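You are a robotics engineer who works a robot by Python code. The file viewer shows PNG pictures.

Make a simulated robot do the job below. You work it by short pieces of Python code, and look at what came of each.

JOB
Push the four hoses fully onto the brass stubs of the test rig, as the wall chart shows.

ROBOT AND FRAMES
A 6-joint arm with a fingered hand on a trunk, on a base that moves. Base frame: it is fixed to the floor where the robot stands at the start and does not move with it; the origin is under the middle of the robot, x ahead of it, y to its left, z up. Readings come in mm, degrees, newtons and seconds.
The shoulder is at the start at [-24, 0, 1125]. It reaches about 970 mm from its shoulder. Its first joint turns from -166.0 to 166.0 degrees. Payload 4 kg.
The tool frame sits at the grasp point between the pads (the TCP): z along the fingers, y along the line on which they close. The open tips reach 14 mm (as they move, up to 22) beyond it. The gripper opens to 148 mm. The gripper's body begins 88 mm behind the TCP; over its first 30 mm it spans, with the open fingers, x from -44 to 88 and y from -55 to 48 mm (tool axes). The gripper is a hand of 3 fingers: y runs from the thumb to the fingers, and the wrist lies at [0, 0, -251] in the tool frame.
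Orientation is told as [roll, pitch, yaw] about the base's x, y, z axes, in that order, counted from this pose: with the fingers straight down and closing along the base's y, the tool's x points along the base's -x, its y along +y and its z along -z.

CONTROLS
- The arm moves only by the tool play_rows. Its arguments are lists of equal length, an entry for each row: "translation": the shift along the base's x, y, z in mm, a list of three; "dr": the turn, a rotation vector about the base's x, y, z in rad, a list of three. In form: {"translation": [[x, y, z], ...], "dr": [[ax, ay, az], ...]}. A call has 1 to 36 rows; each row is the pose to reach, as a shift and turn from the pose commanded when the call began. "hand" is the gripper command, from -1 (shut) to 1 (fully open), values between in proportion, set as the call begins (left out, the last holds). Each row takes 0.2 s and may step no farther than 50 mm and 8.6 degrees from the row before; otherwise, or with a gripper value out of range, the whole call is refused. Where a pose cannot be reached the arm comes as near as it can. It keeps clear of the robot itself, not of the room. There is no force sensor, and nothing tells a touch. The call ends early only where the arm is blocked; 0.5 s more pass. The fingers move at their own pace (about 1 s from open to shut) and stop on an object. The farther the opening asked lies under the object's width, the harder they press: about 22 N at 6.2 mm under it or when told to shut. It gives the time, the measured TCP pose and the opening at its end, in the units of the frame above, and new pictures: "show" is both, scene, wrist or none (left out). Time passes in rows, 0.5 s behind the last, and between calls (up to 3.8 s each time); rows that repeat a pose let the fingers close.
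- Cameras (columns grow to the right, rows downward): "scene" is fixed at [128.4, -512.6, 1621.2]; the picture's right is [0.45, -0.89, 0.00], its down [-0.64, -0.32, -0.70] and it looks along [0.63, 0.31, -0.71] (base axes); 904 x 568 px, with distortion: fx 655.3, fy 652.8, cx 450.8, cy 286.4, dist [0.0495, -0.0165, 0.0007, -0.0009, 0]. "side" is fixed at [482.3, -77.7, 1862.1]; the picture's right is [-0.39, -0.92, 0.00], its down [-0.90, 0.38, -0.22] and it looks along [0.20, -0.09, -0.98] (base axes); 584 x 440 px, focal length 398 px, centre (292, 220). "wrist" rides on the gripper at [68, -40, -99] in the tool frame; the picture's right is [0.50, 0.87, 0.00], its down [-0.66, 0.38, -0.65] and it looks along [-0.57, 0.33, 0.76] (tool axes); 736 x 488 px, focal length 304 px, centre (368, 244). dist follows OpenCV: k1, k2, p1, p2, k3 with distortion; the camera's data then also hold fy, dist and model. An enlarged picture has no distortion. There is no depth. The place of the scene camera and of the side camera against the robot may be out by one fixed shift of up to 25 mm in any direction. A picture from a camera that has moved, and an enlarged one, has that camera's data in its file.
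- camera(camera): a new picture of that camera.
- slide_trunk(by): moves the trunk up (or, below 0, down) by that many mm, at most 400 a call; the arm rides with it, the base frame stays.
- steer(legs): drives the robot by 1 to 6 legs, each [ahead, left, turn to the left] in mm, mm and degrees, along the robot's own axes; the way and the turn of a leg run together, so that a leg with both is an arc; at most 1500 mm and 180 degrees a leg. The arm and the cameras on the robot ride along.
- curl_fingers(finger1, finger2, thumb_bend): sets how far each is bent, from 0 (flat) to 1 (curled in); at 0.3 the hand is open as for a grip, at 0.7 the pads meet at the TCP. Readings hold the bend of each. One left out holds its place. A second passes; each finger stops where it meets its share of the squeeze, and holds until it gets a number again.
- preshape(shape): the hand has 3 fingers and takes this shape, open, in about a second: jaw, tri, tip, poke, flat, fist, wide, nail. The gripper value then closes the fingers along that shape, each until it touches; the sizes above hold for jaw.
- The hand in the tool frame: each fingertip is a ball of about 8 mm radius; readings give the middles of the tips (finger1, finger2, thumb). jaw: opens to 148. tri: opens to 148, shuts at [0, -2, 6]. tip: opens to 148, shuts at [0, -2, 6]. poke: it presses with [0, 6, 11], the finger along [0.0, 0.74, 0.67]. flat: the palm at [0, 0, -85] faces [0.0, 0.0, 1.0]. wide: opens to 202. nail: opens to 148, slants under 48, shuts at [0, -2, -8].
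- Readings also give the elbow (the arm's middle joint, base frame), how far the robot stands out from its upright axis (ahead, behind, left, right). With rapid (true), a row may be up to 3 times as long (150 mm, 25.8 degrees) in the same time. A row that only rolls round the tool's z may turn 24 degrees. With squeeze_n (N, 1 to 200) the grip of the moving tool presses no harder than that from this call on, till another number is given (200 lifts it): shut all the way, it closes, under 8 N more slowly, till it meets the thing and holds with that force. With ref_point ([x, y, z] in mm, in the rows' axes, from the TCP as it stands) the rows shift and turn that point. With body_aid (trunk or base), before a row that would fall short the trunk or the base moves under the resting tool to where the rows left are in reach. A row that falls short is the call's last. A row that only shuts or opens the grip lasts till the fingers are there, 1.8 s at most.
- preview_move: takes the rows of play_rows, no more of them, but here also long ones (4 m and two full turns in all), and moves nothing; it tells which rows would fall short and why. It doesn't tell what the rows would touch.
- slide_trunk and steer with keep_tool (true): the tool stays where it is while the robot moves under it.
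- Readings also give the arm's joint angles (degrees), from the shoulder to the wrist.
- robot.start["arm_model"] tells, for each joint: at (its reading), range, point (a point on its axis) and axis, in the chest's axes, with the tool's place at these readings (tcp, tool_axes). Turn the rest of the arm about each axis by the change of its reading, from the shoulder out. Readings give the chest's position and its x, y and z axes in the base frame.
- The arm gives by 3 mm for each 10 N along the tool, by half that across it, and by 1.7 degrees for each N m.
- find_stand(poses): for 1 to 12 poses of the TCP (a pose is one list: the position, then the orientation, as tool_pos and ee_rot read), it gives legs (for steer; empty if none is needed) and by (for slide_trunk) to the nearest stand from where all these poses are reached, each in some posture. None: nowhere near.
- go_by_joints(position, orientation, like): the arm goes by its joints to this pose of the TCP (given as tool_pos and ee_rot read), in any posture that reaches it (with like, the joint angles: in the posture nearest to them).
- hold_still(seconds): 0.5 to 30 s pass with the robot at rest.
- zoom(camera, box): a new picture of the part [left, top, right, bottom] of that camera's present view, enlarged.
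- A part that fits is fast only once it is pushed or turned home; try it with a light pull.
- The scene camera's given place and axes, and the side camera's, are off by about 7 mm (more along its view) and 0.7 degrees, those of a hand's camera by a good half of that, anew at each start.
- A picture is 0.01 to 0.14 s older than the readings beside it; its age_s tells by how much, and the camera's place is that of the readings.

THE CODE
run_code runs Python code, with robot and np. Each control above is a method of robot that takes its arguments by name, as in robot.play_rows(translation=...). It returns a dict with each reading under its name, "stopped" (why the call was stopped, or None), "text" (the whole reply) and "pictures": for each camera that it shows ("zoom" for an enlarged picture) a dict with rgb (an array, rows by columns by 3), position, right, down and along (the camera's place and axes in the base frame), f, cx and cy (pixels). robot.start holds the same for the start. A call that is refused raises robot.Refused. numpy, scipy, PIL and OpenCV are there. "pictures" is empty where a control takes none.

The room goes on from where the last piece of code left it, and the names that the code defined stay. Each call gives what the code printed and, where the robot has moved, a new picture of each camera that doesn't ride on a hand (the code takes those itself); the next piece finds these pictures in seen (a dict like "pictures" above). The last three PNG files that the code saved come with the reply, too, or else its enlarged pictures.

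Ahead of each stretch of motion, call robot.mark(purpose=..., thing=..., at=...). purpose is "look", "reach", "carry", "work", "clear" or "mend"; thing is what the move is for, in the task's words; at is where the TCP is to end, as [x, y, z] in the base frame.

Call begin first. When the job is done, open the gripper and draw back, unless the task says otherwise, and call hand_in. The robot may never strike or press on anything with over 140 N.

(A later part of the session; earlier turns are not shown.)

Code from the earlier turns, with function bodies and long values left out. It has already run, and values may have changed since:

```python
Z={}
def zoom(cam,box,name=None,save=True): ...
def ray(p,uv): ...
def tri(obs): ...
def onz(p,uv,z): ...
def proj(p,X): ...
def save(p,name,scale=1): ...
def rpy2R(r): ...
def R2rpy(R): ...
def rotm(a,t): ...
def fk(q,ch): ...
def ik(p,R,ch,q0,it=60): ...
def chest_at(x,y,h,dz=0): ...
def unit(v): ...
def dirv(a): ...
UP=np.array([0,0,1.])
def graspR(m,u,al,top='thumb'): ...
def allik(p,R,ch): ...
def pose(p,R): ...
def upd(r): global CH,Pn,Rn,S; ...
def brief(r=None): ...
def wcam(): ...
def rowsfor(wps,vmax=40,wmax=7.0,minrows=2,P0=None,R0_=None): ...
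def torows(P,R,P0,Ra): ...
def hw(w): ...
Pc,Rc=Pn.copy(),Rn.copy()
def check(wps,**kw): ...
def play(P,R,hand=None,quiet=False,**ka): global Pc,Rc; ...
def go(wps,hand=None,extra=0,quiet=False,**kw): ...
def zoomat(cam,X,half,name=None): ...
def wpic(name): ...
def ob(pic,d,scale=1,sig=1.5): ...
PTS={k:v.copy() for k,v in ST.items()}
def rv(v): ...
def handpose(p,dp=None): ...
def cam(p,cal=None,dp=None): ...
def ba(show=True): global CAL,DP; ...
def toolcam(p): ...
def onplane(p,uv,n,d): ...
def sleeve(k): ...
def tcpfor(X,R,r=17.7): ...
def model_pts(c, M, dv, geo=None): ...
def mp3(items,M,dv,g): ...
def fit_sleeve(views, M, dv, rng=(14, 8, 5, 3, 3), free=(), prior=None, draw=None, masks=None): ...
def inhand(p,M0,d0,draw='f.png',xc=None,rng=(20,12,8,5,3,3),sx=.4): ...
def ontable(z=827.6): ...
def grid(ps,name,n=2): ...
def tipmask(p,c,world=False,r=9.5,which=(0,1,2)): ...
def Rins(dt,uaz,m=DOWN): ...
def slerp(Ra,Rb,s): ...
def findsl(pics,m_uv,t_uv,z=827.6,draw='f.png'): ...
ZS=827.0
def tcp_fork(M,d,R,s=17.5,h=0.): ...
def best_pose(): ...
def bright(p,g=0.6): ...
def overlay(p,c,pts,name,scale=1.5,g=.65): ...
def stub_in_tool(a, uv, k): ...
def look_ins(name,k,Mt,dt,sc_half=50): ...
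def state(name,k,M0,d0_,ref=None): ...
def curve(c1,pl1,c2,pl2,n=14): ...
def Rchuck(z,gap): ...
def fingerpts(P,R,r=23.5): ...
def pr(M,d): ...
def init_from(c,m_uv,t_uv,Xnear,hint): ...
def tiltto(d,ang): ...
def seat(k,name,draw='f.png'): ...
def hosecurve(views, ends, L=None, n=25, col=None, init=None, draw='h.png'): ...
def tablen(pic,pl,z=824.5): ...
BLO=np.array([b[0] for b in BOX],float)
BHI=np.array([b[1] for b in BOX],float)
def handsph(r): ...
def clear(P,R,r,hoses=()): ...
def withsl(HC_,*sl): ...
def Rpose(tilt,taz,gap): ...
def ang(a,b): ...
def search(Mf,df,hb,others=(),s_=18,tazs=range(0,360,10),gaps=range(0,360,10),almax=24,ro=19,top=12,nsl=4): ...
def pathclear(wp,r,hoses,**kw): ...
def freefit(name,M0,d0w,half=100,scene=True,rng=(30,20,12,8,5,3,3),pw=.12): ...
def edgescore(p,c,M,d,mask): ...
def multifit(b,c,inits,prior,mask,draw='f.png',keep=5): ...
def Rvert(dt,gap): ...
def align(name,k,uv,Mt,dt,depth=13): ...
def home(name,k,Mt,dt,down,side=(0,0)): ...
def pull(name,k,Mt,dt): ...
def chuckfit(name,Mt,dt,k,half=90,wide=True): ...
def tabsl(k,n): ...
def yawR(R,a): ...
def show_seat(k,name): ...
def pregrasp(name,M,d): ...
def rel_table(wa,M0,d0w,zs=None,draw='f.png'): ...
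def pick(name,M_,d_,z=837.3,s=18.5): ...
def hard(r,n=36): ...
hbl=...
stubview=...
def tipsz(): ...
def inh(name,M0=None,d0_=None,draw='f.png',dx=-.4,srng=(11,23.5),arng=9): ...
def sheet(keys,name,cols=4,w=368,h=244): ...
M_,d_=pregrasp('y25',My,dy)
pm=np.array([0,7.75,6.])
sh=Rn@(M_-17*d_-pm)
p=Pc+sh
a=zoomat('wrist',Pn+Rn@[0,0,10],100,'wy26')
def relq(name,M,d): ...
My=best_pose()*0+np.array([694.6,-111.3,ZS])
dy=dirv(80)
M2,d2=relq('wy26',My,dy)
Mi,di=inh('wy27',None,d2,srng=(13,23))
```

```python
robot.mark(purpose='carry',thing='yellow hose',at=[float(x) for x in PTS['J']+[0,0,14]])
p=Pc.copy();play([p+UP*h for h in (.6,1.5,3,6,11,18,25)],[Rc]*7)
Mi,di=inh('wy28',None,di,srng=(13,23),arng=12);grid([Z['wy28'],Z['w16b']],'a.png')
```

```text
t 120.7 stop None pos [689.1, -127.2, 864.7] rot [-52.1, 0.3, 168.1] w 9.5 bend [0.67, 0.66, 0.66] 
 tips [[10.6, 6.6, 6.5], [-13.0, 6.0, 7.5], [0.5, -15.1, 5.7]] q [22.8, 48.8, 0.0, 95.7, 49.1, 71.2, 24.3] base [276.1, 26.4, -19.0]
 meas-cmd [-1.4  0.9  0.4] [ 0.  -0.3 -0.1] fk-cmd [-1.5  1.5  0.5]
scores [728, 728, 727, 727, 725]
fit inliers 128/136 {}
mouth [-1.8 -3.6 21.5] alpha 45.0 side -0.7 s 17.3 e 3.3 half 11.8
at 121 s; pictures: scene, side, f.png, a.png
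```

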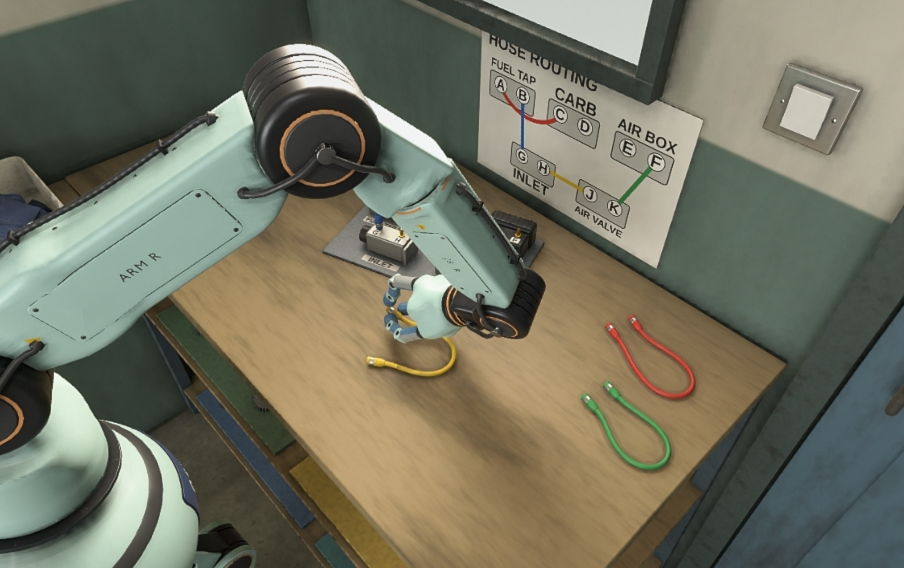

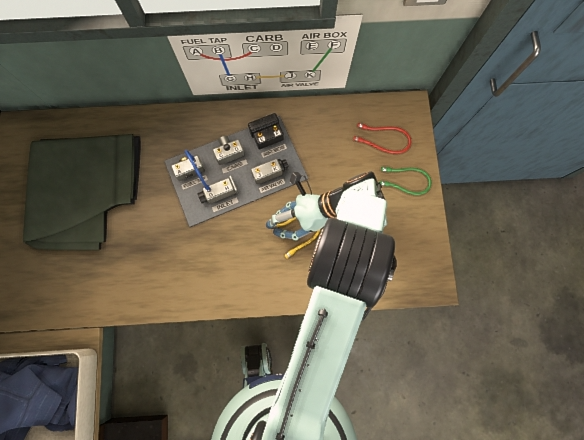

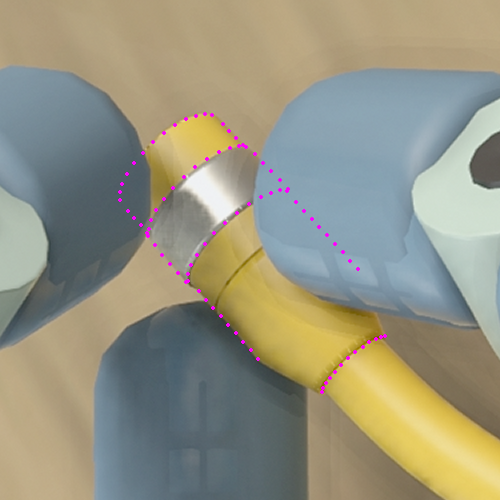

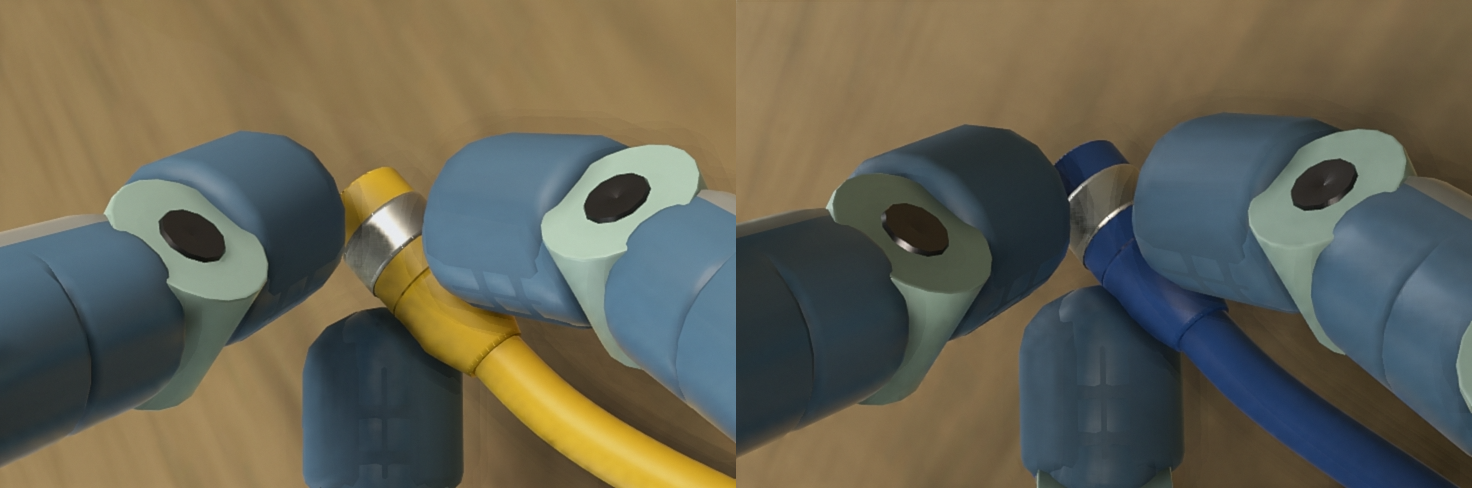

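```python
Mt=np.array([-1.4,-3.3,21.3]);dt=unit([-.015,-np.sin(np.radians(43.5)),np.cos(np.radians(43.5))])
RJ=Rins(dt,60);pJ=PTS['J']+[0,0,14]-RJ@Mt;print(pJ,R2rpy(RJ))
wp=[(Pc+[12,0,32],slerp(Rc,RJ,.22)),(np.r_[Pc[:2]*.5+pJ[:2]*.5,935],slerp(Rc,RJ,.7)),(pJ+[-12,0,14],slerp(Rc,RJ,.98)),(pJ,RJ)]
check(wp,vmax=18,wmax=6);pathclear(wp,14,[hbl],vmax=18,wmax=6)
print(clear(pJ-[0,0,27],RJ,14,[hbl]))
```

```text
[ 845.6 -127.7  912.9] [ 43.5   0.9 149.1]
rows 20 min [-17.9  29.8  53.9 -39.4  47.2  25.9   0. ] max [ 22.3  59.5 102.6  48.4  85.8 133.1   0.2] end [-17.9  59.5  53.9 -39.4  85.8 133.    0.2] maxstep [3.1 4.8 7.  7.8 6.3 9.5 0.2]
[[ 29  35  44  52  59  65  72  79  85  83  79  75  68  60  49  38  30  25  18  14]
 [170 166 161 155 150 144 137 129 121 112 101  91  80  69  58  48  40  36  29  25]]
[np.float64(-2.532726685927811), np.float64(12.94238412065206)]
at 121 s; pictures: none, as the robot has not moved
```

```python
go(wp,vmax=18,wmax=6)
Mi,di=inh('wy29',None,dt,srng=(13,23),arng=15)
stubview('y29b','J',Mi,di)
```

```text
t 125.4 stop None pos [845.2, -127.9, 913.4] rot [43.5, 0.7, 148.8] w 8.2 bend [0.68, 0.68, 0.66] 
 tips [[10.3, 6.7, 5.1], [-9.4, 5.6, 5.7], [0.5, -15.1, 5.7]] q [-17.9, 59.9, 0.0, 53.1, -39.2, 86.3, 132.7] base [276.1, 26.4, -19.0]
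 meas-cmd [-0.4 -0.2  0.5] [ 0.1  0.1 -0.3] fk-cmd [ 1.1  0.8 -0. ]
scores [294, 246, 243, 235, 235]
fit inliers 95/101 {}
mouth [ 0.1 -6.6 19.9] alpha 62.5 side -0.4 s 18.0 e 6.9 half 9.9
mouth-stub [ 3.3  2.6 13. ] [0.173, 0.277, -0.945]
at 125 s; pictures: scene, side, f.png, a.png, b.png
```

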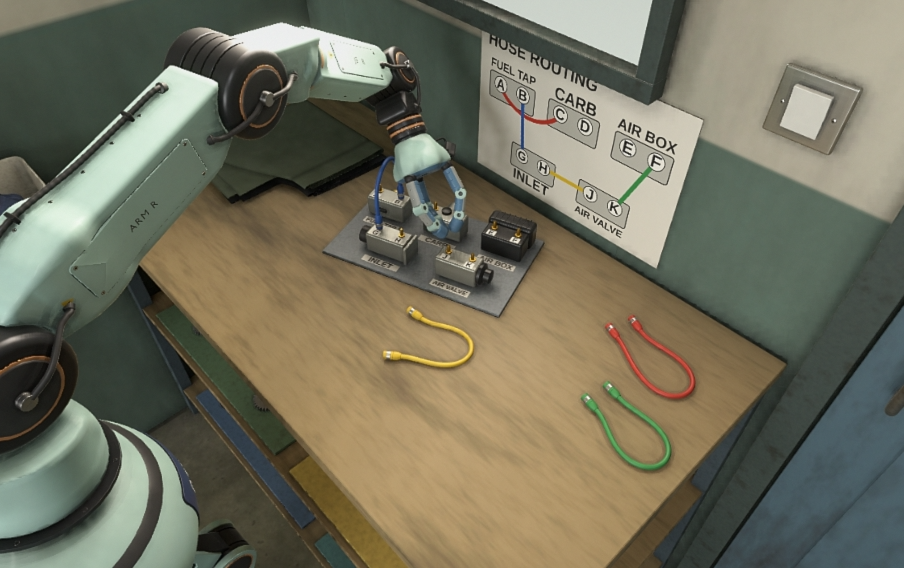

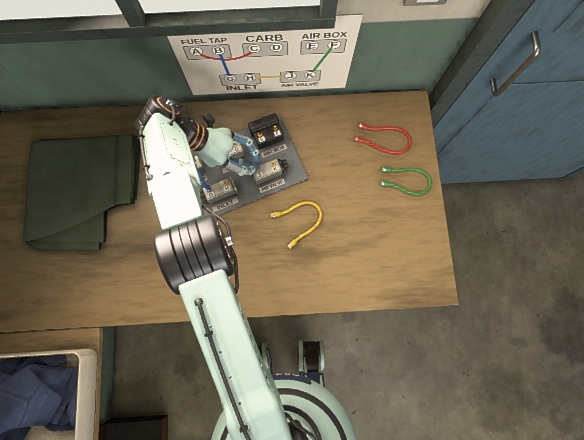

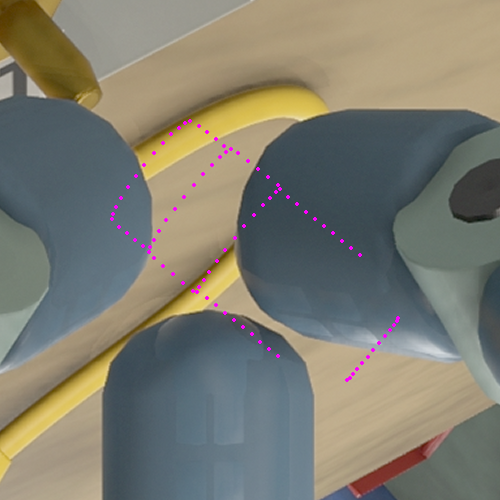

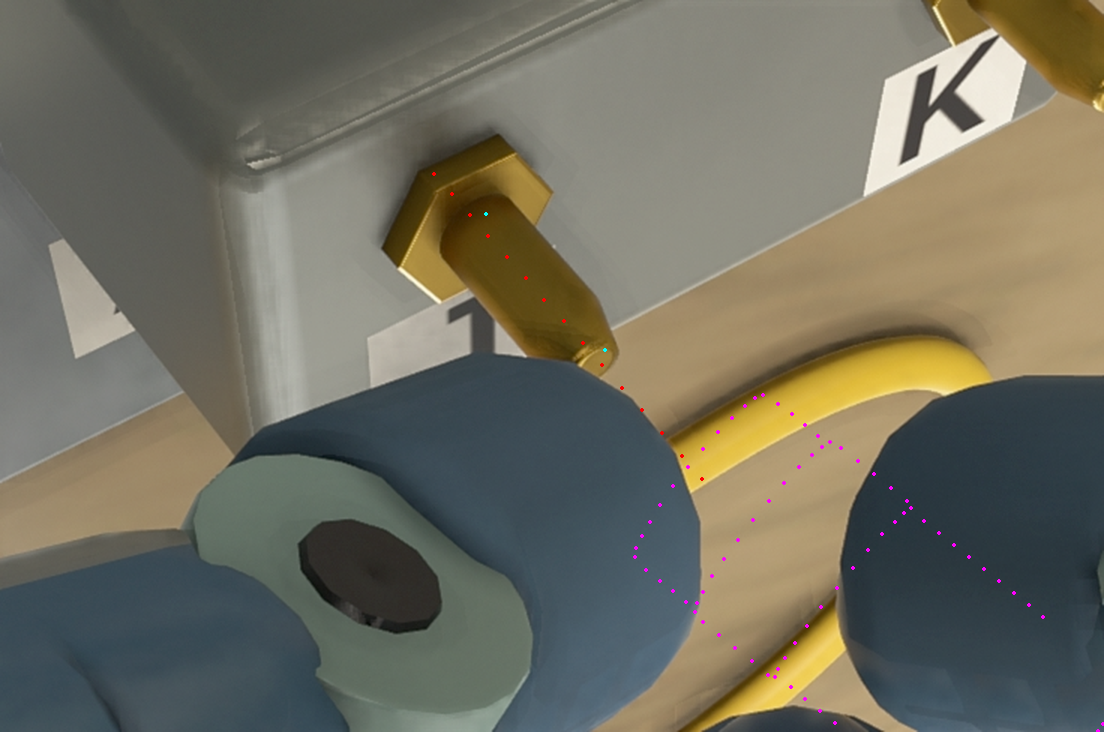

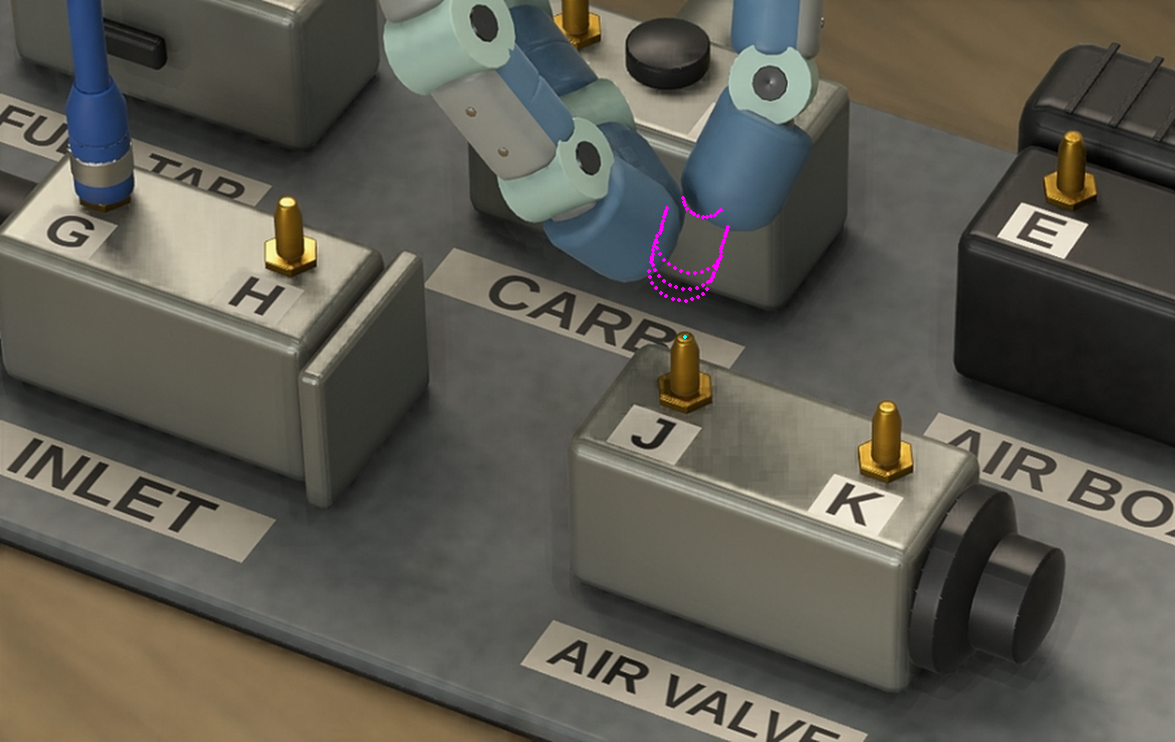

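```python
print(np.c_[BLO,BHI])
print(robot.start['arm_model'])
H_,nf=handsph(9);print(H_[:nf].round(0))
Xy=np.array([690,-160,827.])
a=zoomat('scene',Xy,100,'s_y4');b=zoomat('side',Xy,100,'d_y4')
save(a,'a.png');save(b,'b.png')
```

```text
[[ 908.   -11.   820.   940.    64.   866. ]
 [ 940.    12.   835.   949.    42.   866. ]
 [ 907.  -126.   820.   939.   -50.   866. ]
 [ 939.   -98.   835.   960.   -76.   862. ]
 [ 919.   -96.   860.   936.   -79.   874. ]
 [ 909.  -242.   820.   942.  -163.   866. ]
 [ 942.  -244.   820.   971.  -160.   874. ]
 [ 819.   -65.   820.   852.    12.   866. ]
 [ 810.   -71.   820.   854.   -64.   872. ]
 [ 820.    12.   828.   850.    32.   860. ]
 [ 820.  -199.   820.   852.  -123.   866. ]
 [ 820.  -222.   828.   852.  -199.   863. ]
 [ 780.  -258.   800.   985.    84.   825.5]
 [ 300.  -700.   700.  1400.   700.   821. ]
 [ 922.9   46.   867.2  929.9   53.   881.2]
 [ 923.3    2.1  867.3  930.3    9.1  881.3]
 [ 924.   -68.7  867.2  931.   -61.7  881.2]
 [ 924.4 -112.8  867.2  931.4 -105.8  881.2]
 [ 924.6 -183.4  867.3  931.6 -176.4  881.3]
 [ 925.4 -227.5  867.3  932.4 -220.5  881.3]
 [ 833.8   -7.4  867.4  840.8   -0.4  881.4]
 [ 834.1  -51.2  867.2  841.1  -44.2  881.2]
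 [ 834.9 -141.2  867.2  841.9 -134.2  881.2]
 [ 834.9 -185.   867.1  841.9 -178.   881.1]]
{'at': [46.45, -5.37, 0.0, 117.22, 6.17, 63.01, -138.96], 'range': [[-164.0, 164.0], [-84.0, 118.0], [0.0, 0.0], [2.0, 147.0], [-164.0, 164.0], [-115.0, 115.0], [-172.0, 172.0]], 'point': [[30.0, 0.0, -167.5], [30.0, 0.0, 0.0], [22.8, 7.6, 111.8], [31.9, -2.0, 376.3], [112.4, -86.7, 370.4], [262.7, -244.7, 283.0], [272.0, -244.8, 213.6]], 'axis': [[0.0, 0.0, -1.0], [0.7247, 0.689, 0.0], [0.0, 0.0, 0.0], [0.7247, 0.689, 0.0], [0.6395, -0.6727, -0.3722], [0.7481, 0.6561, 0.0998], [0.1325, -0.0004, -0.9912]], 'slides': [False, False, False, False, False, False, False], 'tcp': [295.9, -244.8, 34.5], 'tool_axes': [[-0.9912, 0.0007, -0.1325], [0.0007, 1.0, -0.0003], [0.1325, -0.0004, -0.9912]]}
[[  8.   4.   6.   8.]
 [ 15.   8.  -3.   9.]
 [ 22.  12. -12.  10.]
 [ 27.  15. -22.  10.]
 [ 32.  18. -33.  11.]
 [ 37.  21. -43.  11.]
 [ 37.  21. -54.  11.]
 [ 36.  21. -66.  11.]
 [ 35.  20. -77.  11.]
 [ 35.  20. -88.  11.]
 [ -8.   4.   6.   8.]
 [-15.   8.  -3.   9.]
 [-22.  12. -12.  10.]
 [-27.  15. -22.  10.]
 [-32.  18. -33.  11.]
 [-37.  21. -43.  11.]
 [-37.  21. -54.  11.]
 [-36.  21. -66.  11.]
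 [-35.  20. -77.  11.]
 [-35.  20. -88.  11.]
 [ -0.  -9.   6.   8.]
 [ -0. -17.  -3.   9.]
 [ -0. -25. -12.  10.]
 [ -0. -31. -22.  10.]
 [ -0. -37. -33.  11.]
 [ -0. -43. -43.  11.]
 [ -0. -42. -54.  11.]
 [ -0. -41. -66.  11.]
 [ -0. -41. -77.  11.]
 [ -0. -40. -88.  11.]]
at 125 s; pictures: a.png, b.png
```

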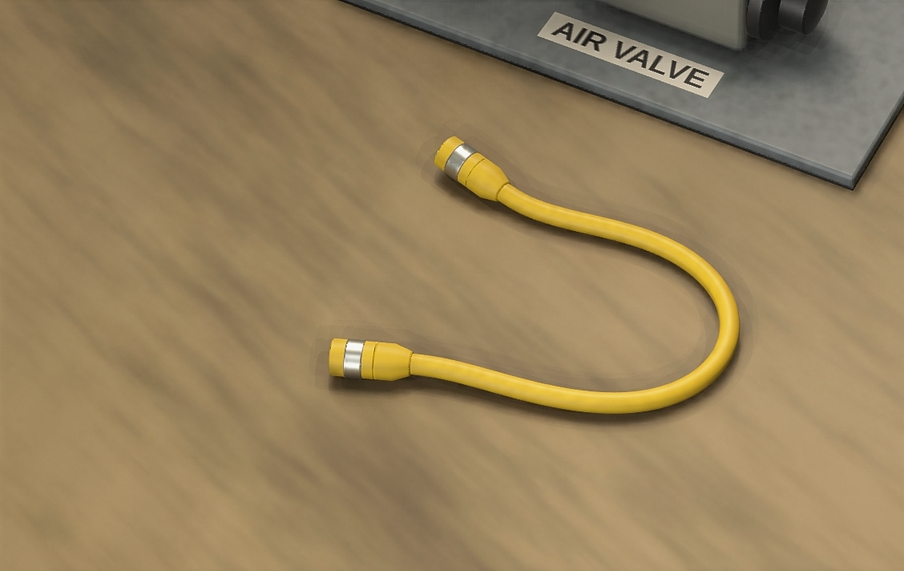

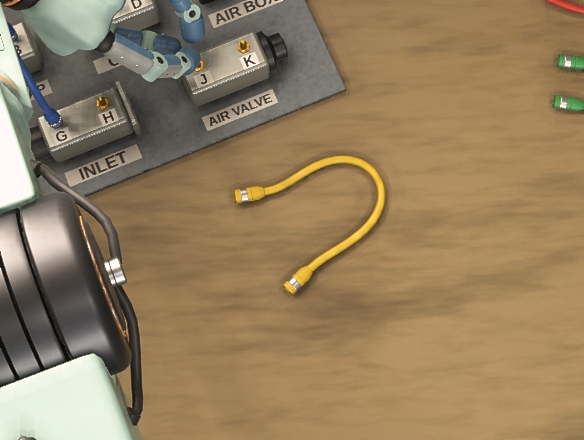

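```python
Ma,da=findsl(['s_y4','d_y4'],(443,150),(505,190),z=ZS,draw='a.png')
Mb,db=findsl(['s_y4','d_y4'],(331,358),(411,363),z=ZS,draw='b.png')
My,dy=Ma.copy(),unit(np.r_[da[:2],0]);My[2]=ZS
Rg=graspR(dy,UP,38);pg=tcp_fork(My,dy,Rg,16.5,h=.8)+[-1,0,0]
print(pg)
wp=[(Pc+[-30,-3,14],slerp(Rc,Rg,.18)),(np.r_[pg[:2]+[35,-3],912],slerp(Rc,Rg,.62)),(np.r_[pg[:2]+[3,0],870],slerp(Rc,Rg,.97)),(pg+[0,0,12],Rg)]
check(wp,vmax=30,wmax=7);pathclear(wp,16,[hbl],vmax=30,wmax=7)
```

```text
fit inliers 139/164 {}
[ 724.9 -124.6  827.6] 78.4 0.114
fit inliers 138/166 {}
[ 628.9 -135.9  825.1] 109.9 -0.023
[ 720.6 -140.8  838. ]
rows 16 min [-17.3  34.9  57.3 -37.9  50.8  28.    0. ] max [ 21.6  57.1  93.   48.7  83.2 132.5   0.2] end [21.6 53.7 86.8 48.7 73.4 28.   0.2] maxstep [ 3.8  5.5  7.3  9.5  6.8 11.6  0.2]
[[ 15  20  27  33  39  45  50  52  55  58  58  58  48  35  22  10]
 [ 31  41  51  61  69  79  90 102 115 124 131 137 144 151 156 158]]
at 125 s; pictures: a.png, b.png
```

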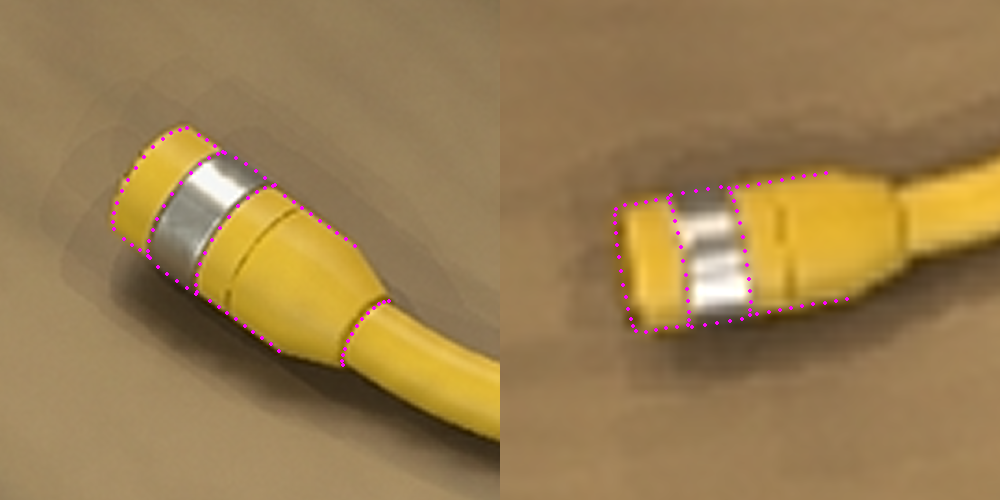

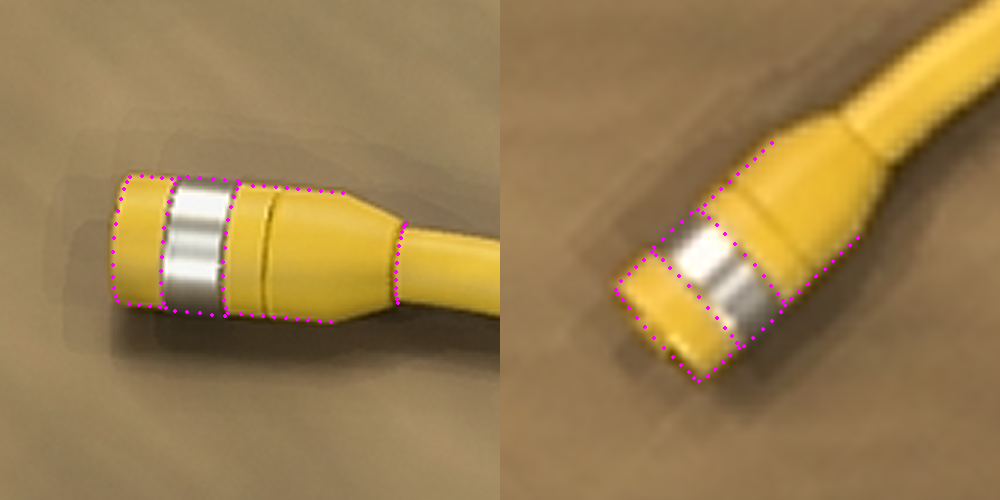

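```python
robot.mark(purpose='mend',thing='yellow hose',at=[float(x) for x in pg])
go(wp,hand=hw(18.5),vmax=30,wmax=7);print(tipsz())
M_,d_=pregrasp('y30',My,dy)
```

```text
t 129.0 stop None pos [719.4, -141.1, 849.3] rot [-52.0, -0.1, 168.3] w 18.6 bend [0.65, 0.65, 0.65] 
 tips [[14.5, 9.1, 6.1], [-15.3, 8.9, 5.7], [0.2, -17.4, 6.9]] q [21.6, 53.6, 0.0, 86.9, 48.7, 73.3, 28.1] base [276.1, 26.4, -19.0]
 meas-cmd [-1.2 -0.3 -0.7] [ 0.   0.1 -0.1] fk-cmd [-0.2  0.6  0.1]
[838.8 839.2]
scores [680, 680, 678, 677, 676]
fit inliers 56/59 {}
tool [ 0.4  6.6 25.4] [-0.027, -0.689, 0.724] lateral 1.3 world [ 723.5 -125.1  828.9] vs [ 724.9 -124.6  827. ] az 79.8
at 129 s; pictures: scene, side, a.png, f.png
```

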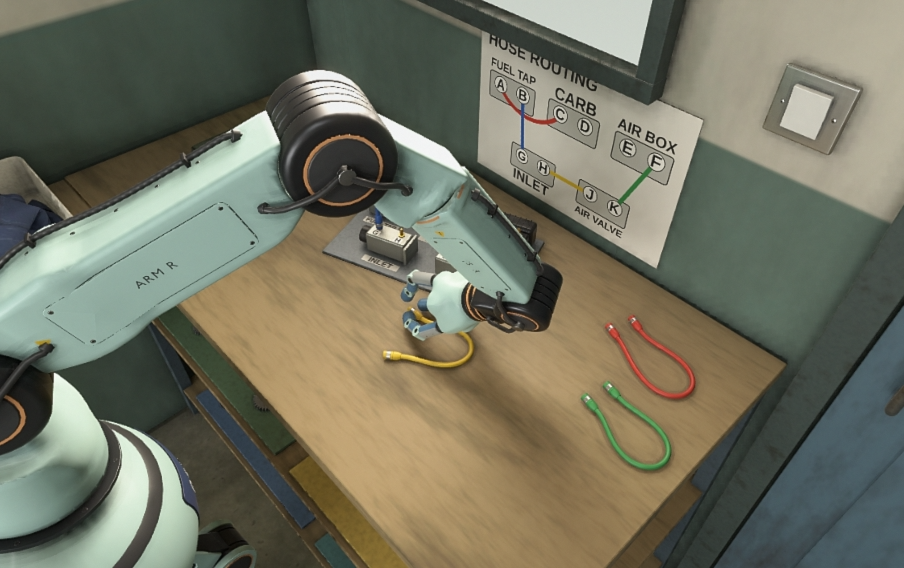

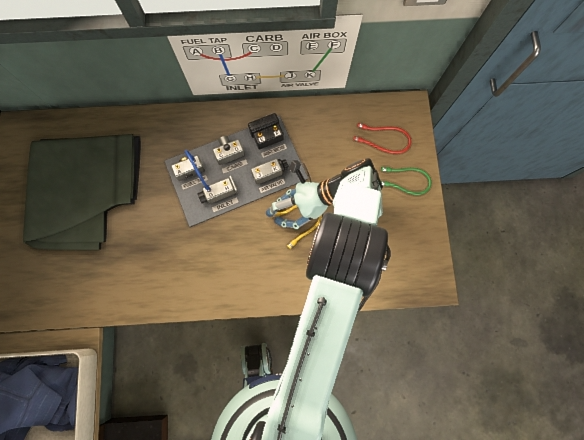

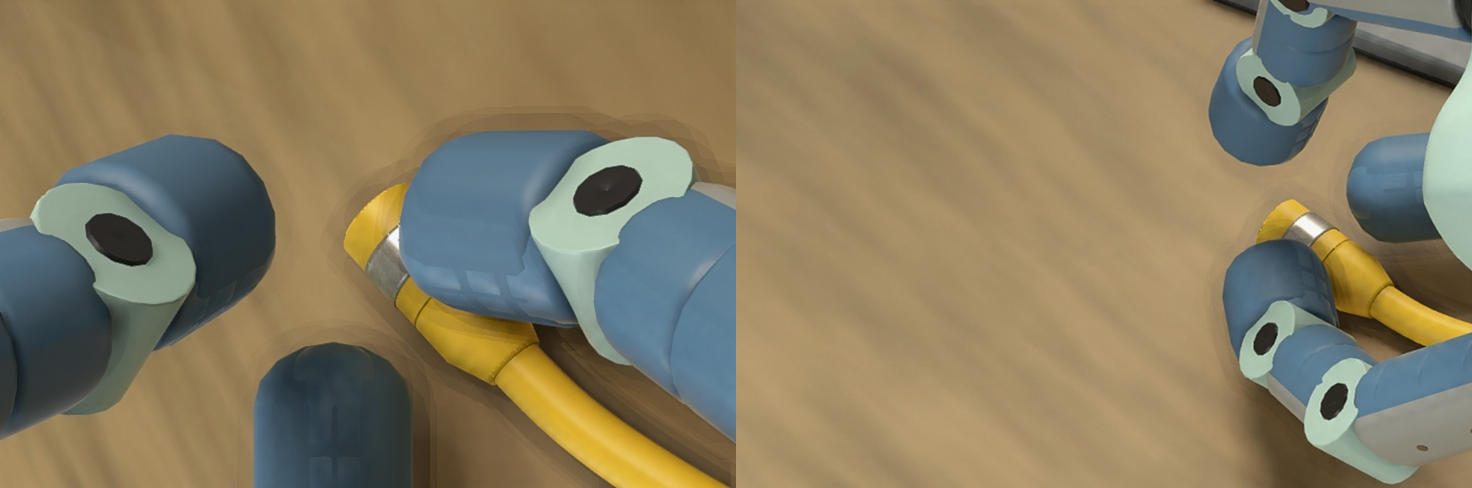

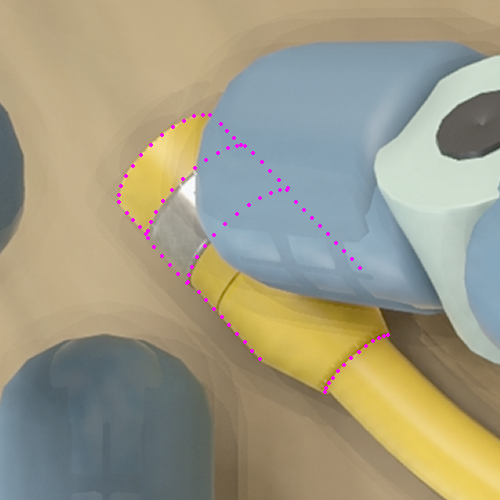

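```python
def down_to(M_,d_,name,s=16.,z=839.2):
    pm=np.array([-.3,7.75,6.]);sh=Rn@(M_-s*d_-pm);p=Pc+sh;p[2]=z;print(sh,p)
    play([np.r_[Pc[:2]*.3+p[:2]*.7,z+8],p+[0,0,5],p+[0,0,2],p,p],[Rc]*5,hand=hw(14.9),squeeze_n=6);print(tipsz(),best_pose())
    a=zoomat('wrist',Pn+Rn@[0,0,10],100,name);grid([a,Z['wy26']],'a.png')
robot.mark(purpose='reach',thing='yellow hose',at=[float(x) for x in pg])
down_to(M_,d_,'wy31')
M2,d2=relq('wy31',np.array([723.5,-125.1,ZS]),dirv(80))
```

```text
[  1.1  -0.1 -12.6] [ 721.7 -140.9  839.2]
t 130.5 stop None pos [721.1, -140.9, 838.0] rot [-51.9, -0.1, 168.3] w 14.3 bend [0.66, 0.66, 0.66] 
 tips [[14.5, 8.1, 5.8], [-12.7, 8.3, 5.1], [0.0, -13.5, 5.6]] q [21.4, 55.1, 0.0, 85.9, 48.9, 72.8, 27.8] base [276.1, 26.4, -19.0]
 meas-cmd [-0.6  0.  -1.2] [-0.1  0.1 -0.1] fk-cmd [ 0.7  0.8 -0.4]
[828.4 828.8] [ 721.7 -140.5  838.4]
scores [641, 641, 639, 517, 449]
fit inliers 51/54 {}
[-0.8 -0.8 19.9] [-0.031, -0.619, 0.785] s 17.0 Q-pm [-1.2  1.5  1.1] [-1.2  0.2 -1.9]
at 131 s; pictures: scene, side, a.png, f.png
```

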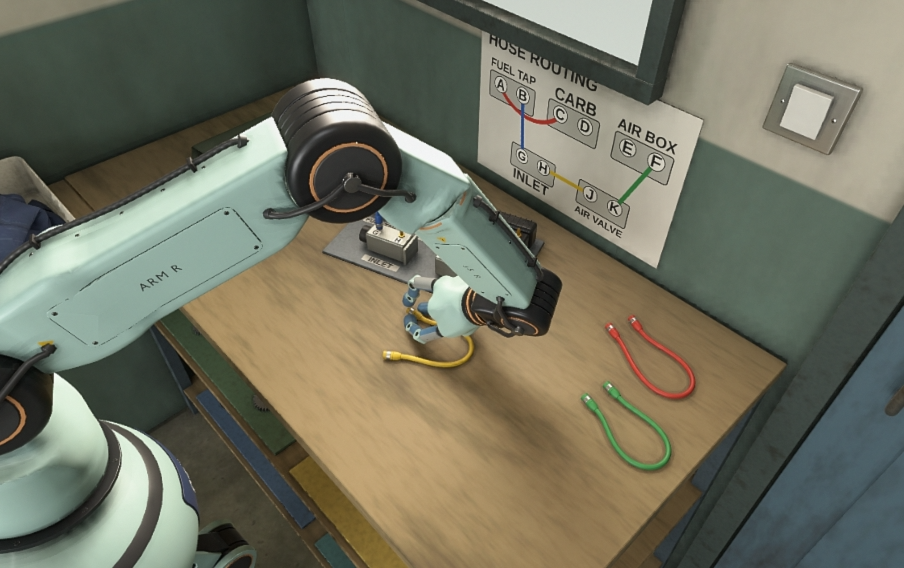

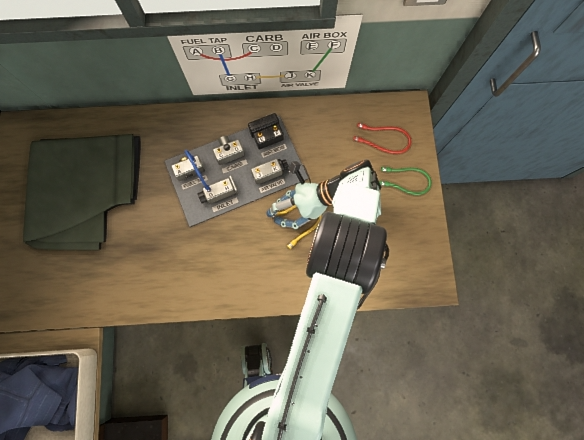

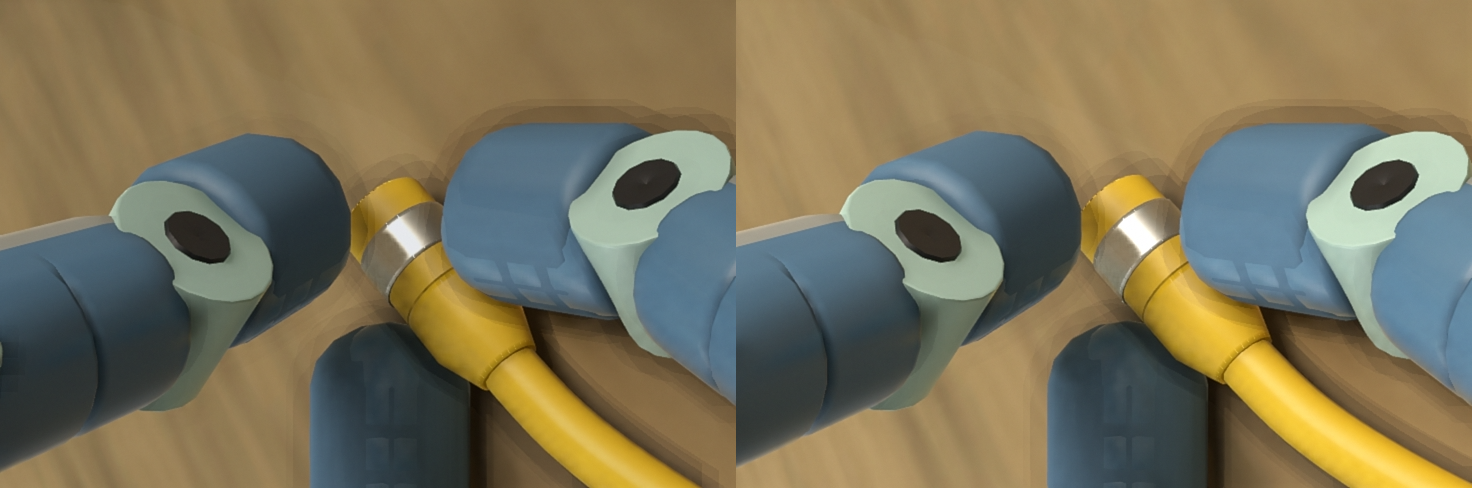

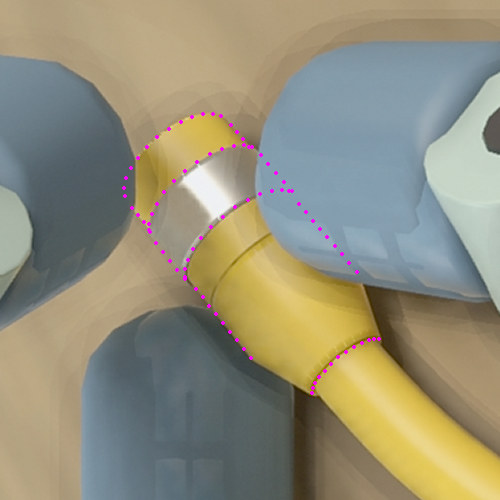

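```python
upd(robot.curl_fingers(finger1=0.685,finger2=0.685));brief();print(tipsz(),best_pose())
a=zoomat('wrist',Pn+Rn@[0,0,10],100,'wy32')
robot.mark(purpose='carry',thing='yellow hose',at=[float(x) for x in PTS['J']+[0,0,14]])
p=Pc.copy();play([p+UP*h for h in (.8,2,4,6)],[Rc]*4,squeeze_n=200)
Mi,di=inh('wy33',None,dt,srng=(13,23),arng=12);grid([Z['wy32'],Z['wy33']],'a.png')
```

```text
t 132.0 stop None pos [721.1, -140.8, 837.7] rot [-51.9, -0.1, 168.3] w 10.1 bend [0.66, 0.66, 0.66] 
 tips [[12.0, 6.8, 6.2], [-11.3, 6.8, 6.9], [0.2, -15.6, 5.6]] q [21.4, 55.1, 0.0, 86.0, 48.9, 72.7, 27.8] base [276.1, 26.4, -19.0]
[828.8 828.4] [ 721.5 -140.4  838. ]
t 133.2 stop None pos [721.6, -142.2, 845.5] rot [-51.9, -0.1, 168.3] w 10.0 bend [0.67, 0.68, 0.66] 
 tips [[11.8, 7.4, 5.7], [-10.8, 6.2, 4.7], [0.2, -15.6, 5.6]] q [21.5, 54.2, 0.0, 86.4, 48.8, 73.1, 28.1] base [276.1, 26.4, -19.0]
 meas-cmd [-0.1 -1.3  0.3] [-0.1  0.1 -0.1] fk-cmd [0.3 0.5 0.7]
scores [734, 732, 730, 726, 722]
fit inliers 126/139 {}
mouth [-0.9 -3.5 18. ] alpha 45.4 side -3.2 s 16.4 e 1.8 half 11.3
at 133 s; pictures: scene, side, f.png, a.png
```

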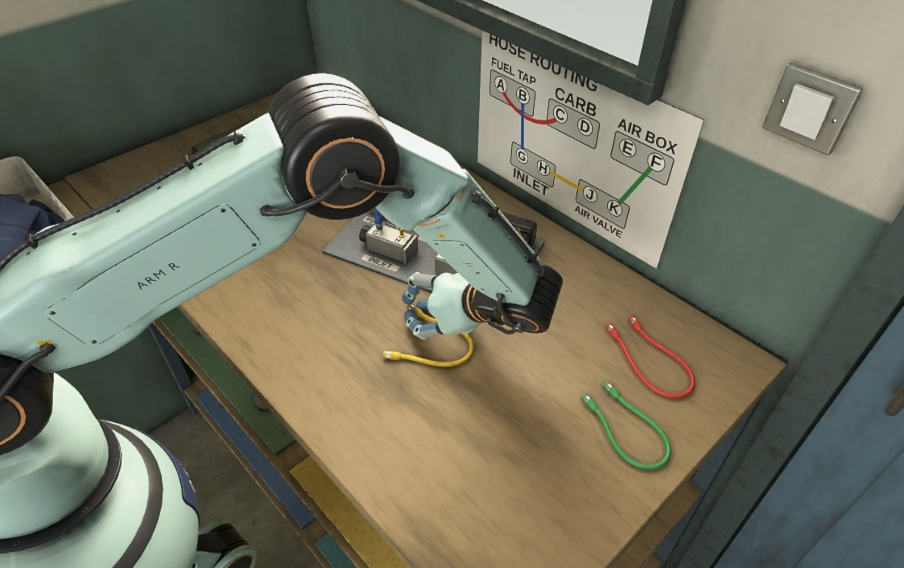

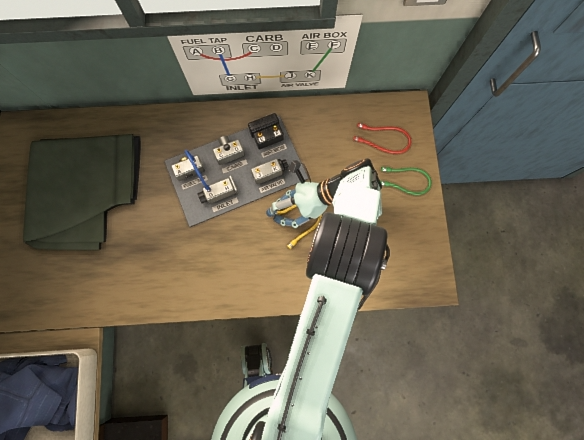

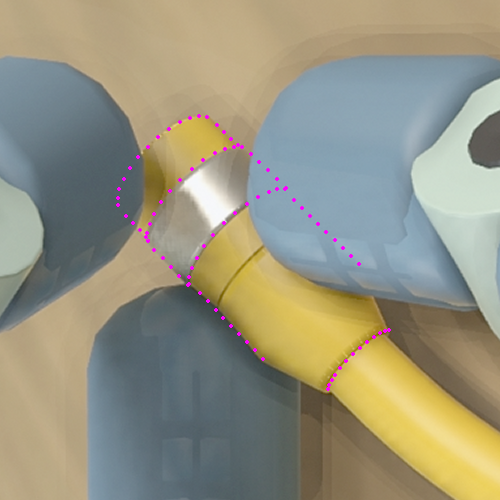

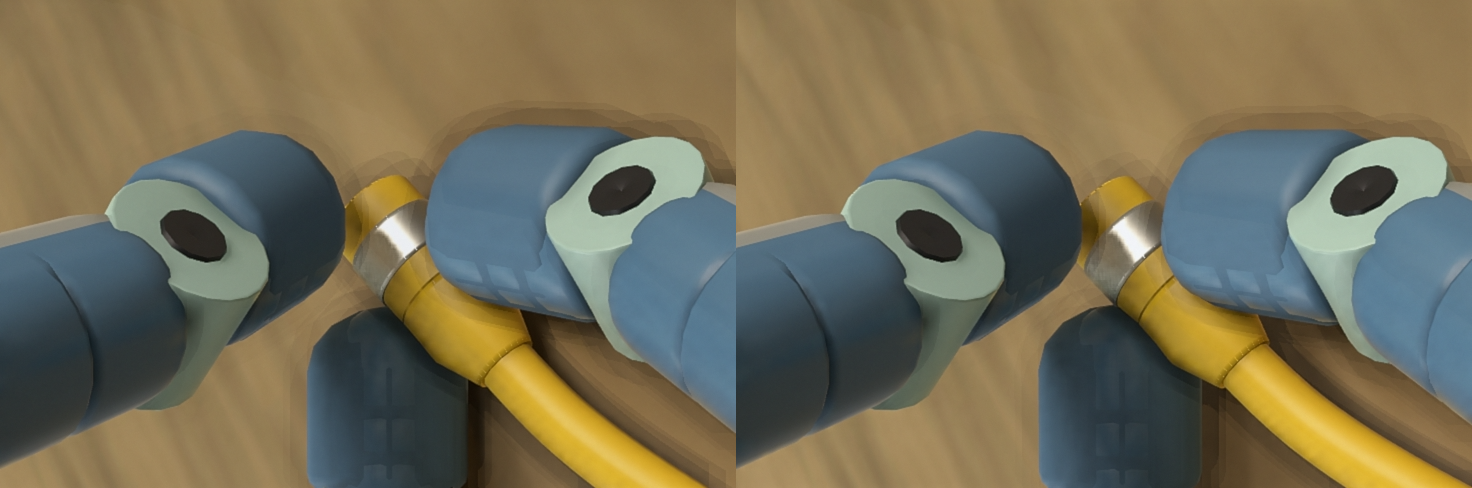

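```python
upd(robot.curl_fingers(finger1=0.69,finger2=0.69));brief()
Mi,di=inh('wy34',None,di,srng=(13,23),arng=12);grid([Z['wy34'],Z['w16b']],'a.png')
```

```text
t 134.5 stop None pos [721.6, -142.1, 845.5] rot [-51.9, -0.1, 168.3] w 10.1 bend [0.66, 0.68, 0.66] 
 tips [[11.0, 7.5, 7.1], [-11.1, 6.8, 6.3], [0.2, -15.6, 5.6]] q [21.5, 54.2, 0.0, 86.4, 48.8, 73.1, 28.1] base [276.1, 26.4, -19.0]
scores [783, 782, 781, 781, 781]
fit inliers 127/138 {}
mouth [-1.6 -3.6 20. ] alpha 46.3 side -3.5 s 17.0 e 2.2 half 11.1
at 134 s; pictures: scene, side, f.png, a.png
```

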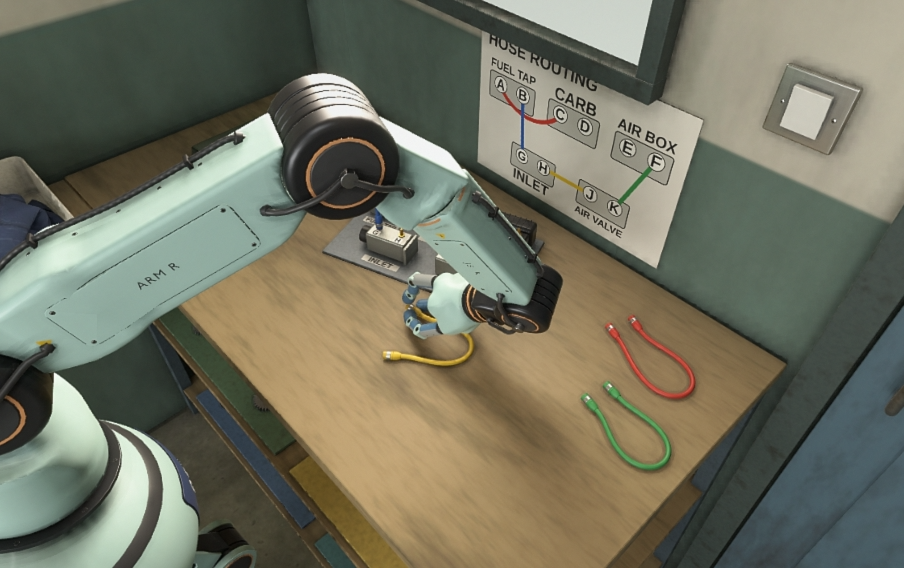

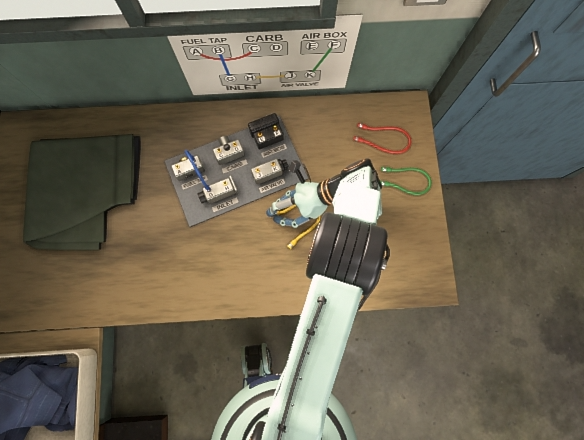

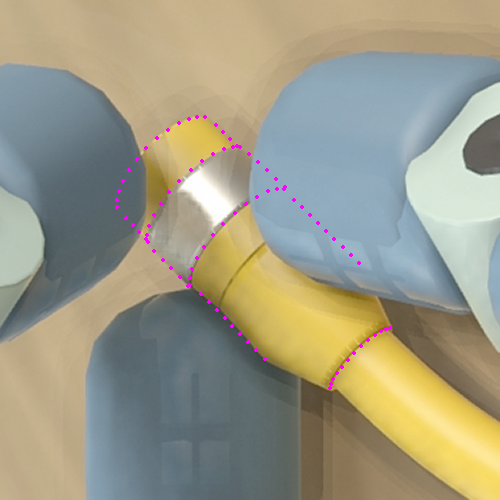

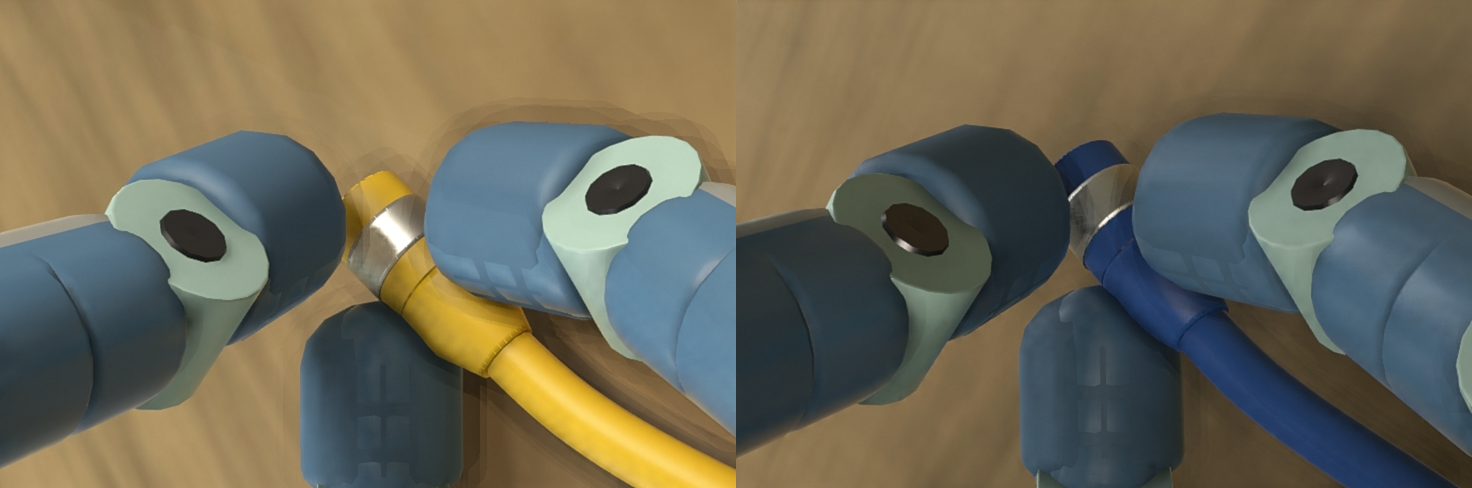

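```python
Mt=np.array([-1.3,-3.6,19.6]);dt=unit([-.04,-np.sin(np.radians(45.5)),np.cos(np.radians(45.5))])
RJ=Rins(dt,60);pJ=PTS['J']+[0,0,14]-RJ@Mt;R_p=Rc.copy();P_p=Pc.copy()
go([(P_p+[-1,-4,22],slerp(R_p,RJ,.12)),(P_p+[-3,-9,45],slerp(R_p,RJ,.33))],vmax=12,wmax=5)
Mi,di=inh('wy35',None,dt,srng=(13,23),arng=15);grid([Z['wy34'],Z['wy35']],'a.png')
q=zoomat('scene',np.array([690,-160,860.]),100,'s_y5');save(q,'b.png')
```

```text
t 136.4 stop None pos [717.2, -150.1, 889.6] rot [-19.9, -3.4, 161.4] w 8.5 bend [0.68, 0.66, 0.66] 
 tips [[9.7, 6.0, 6.5], [-11.5, 7.1, 7.7], [0.2, -15.6, 5.6]] q [12.2, 35.3, 0.0, 99.5, 27.4, 49.0, 57.8] base [276.1, 26.4, -19.0]
 meas-cmd [-1.5 -0.2 -0.6] [ 0.1 -0.  -0.1] fk-cmd [ 0.1  0.6 -0.5]
scores [731, 731, 730, 727, 726]
fit inliers 129/136 {}
mouth [-1.4 -3.6 20.7] alpha 49.0 side -0.9 s 16.6 e 3.6 half 10.6
at 137 s; pictures: scene, side, f.png, a.png, b.png
```

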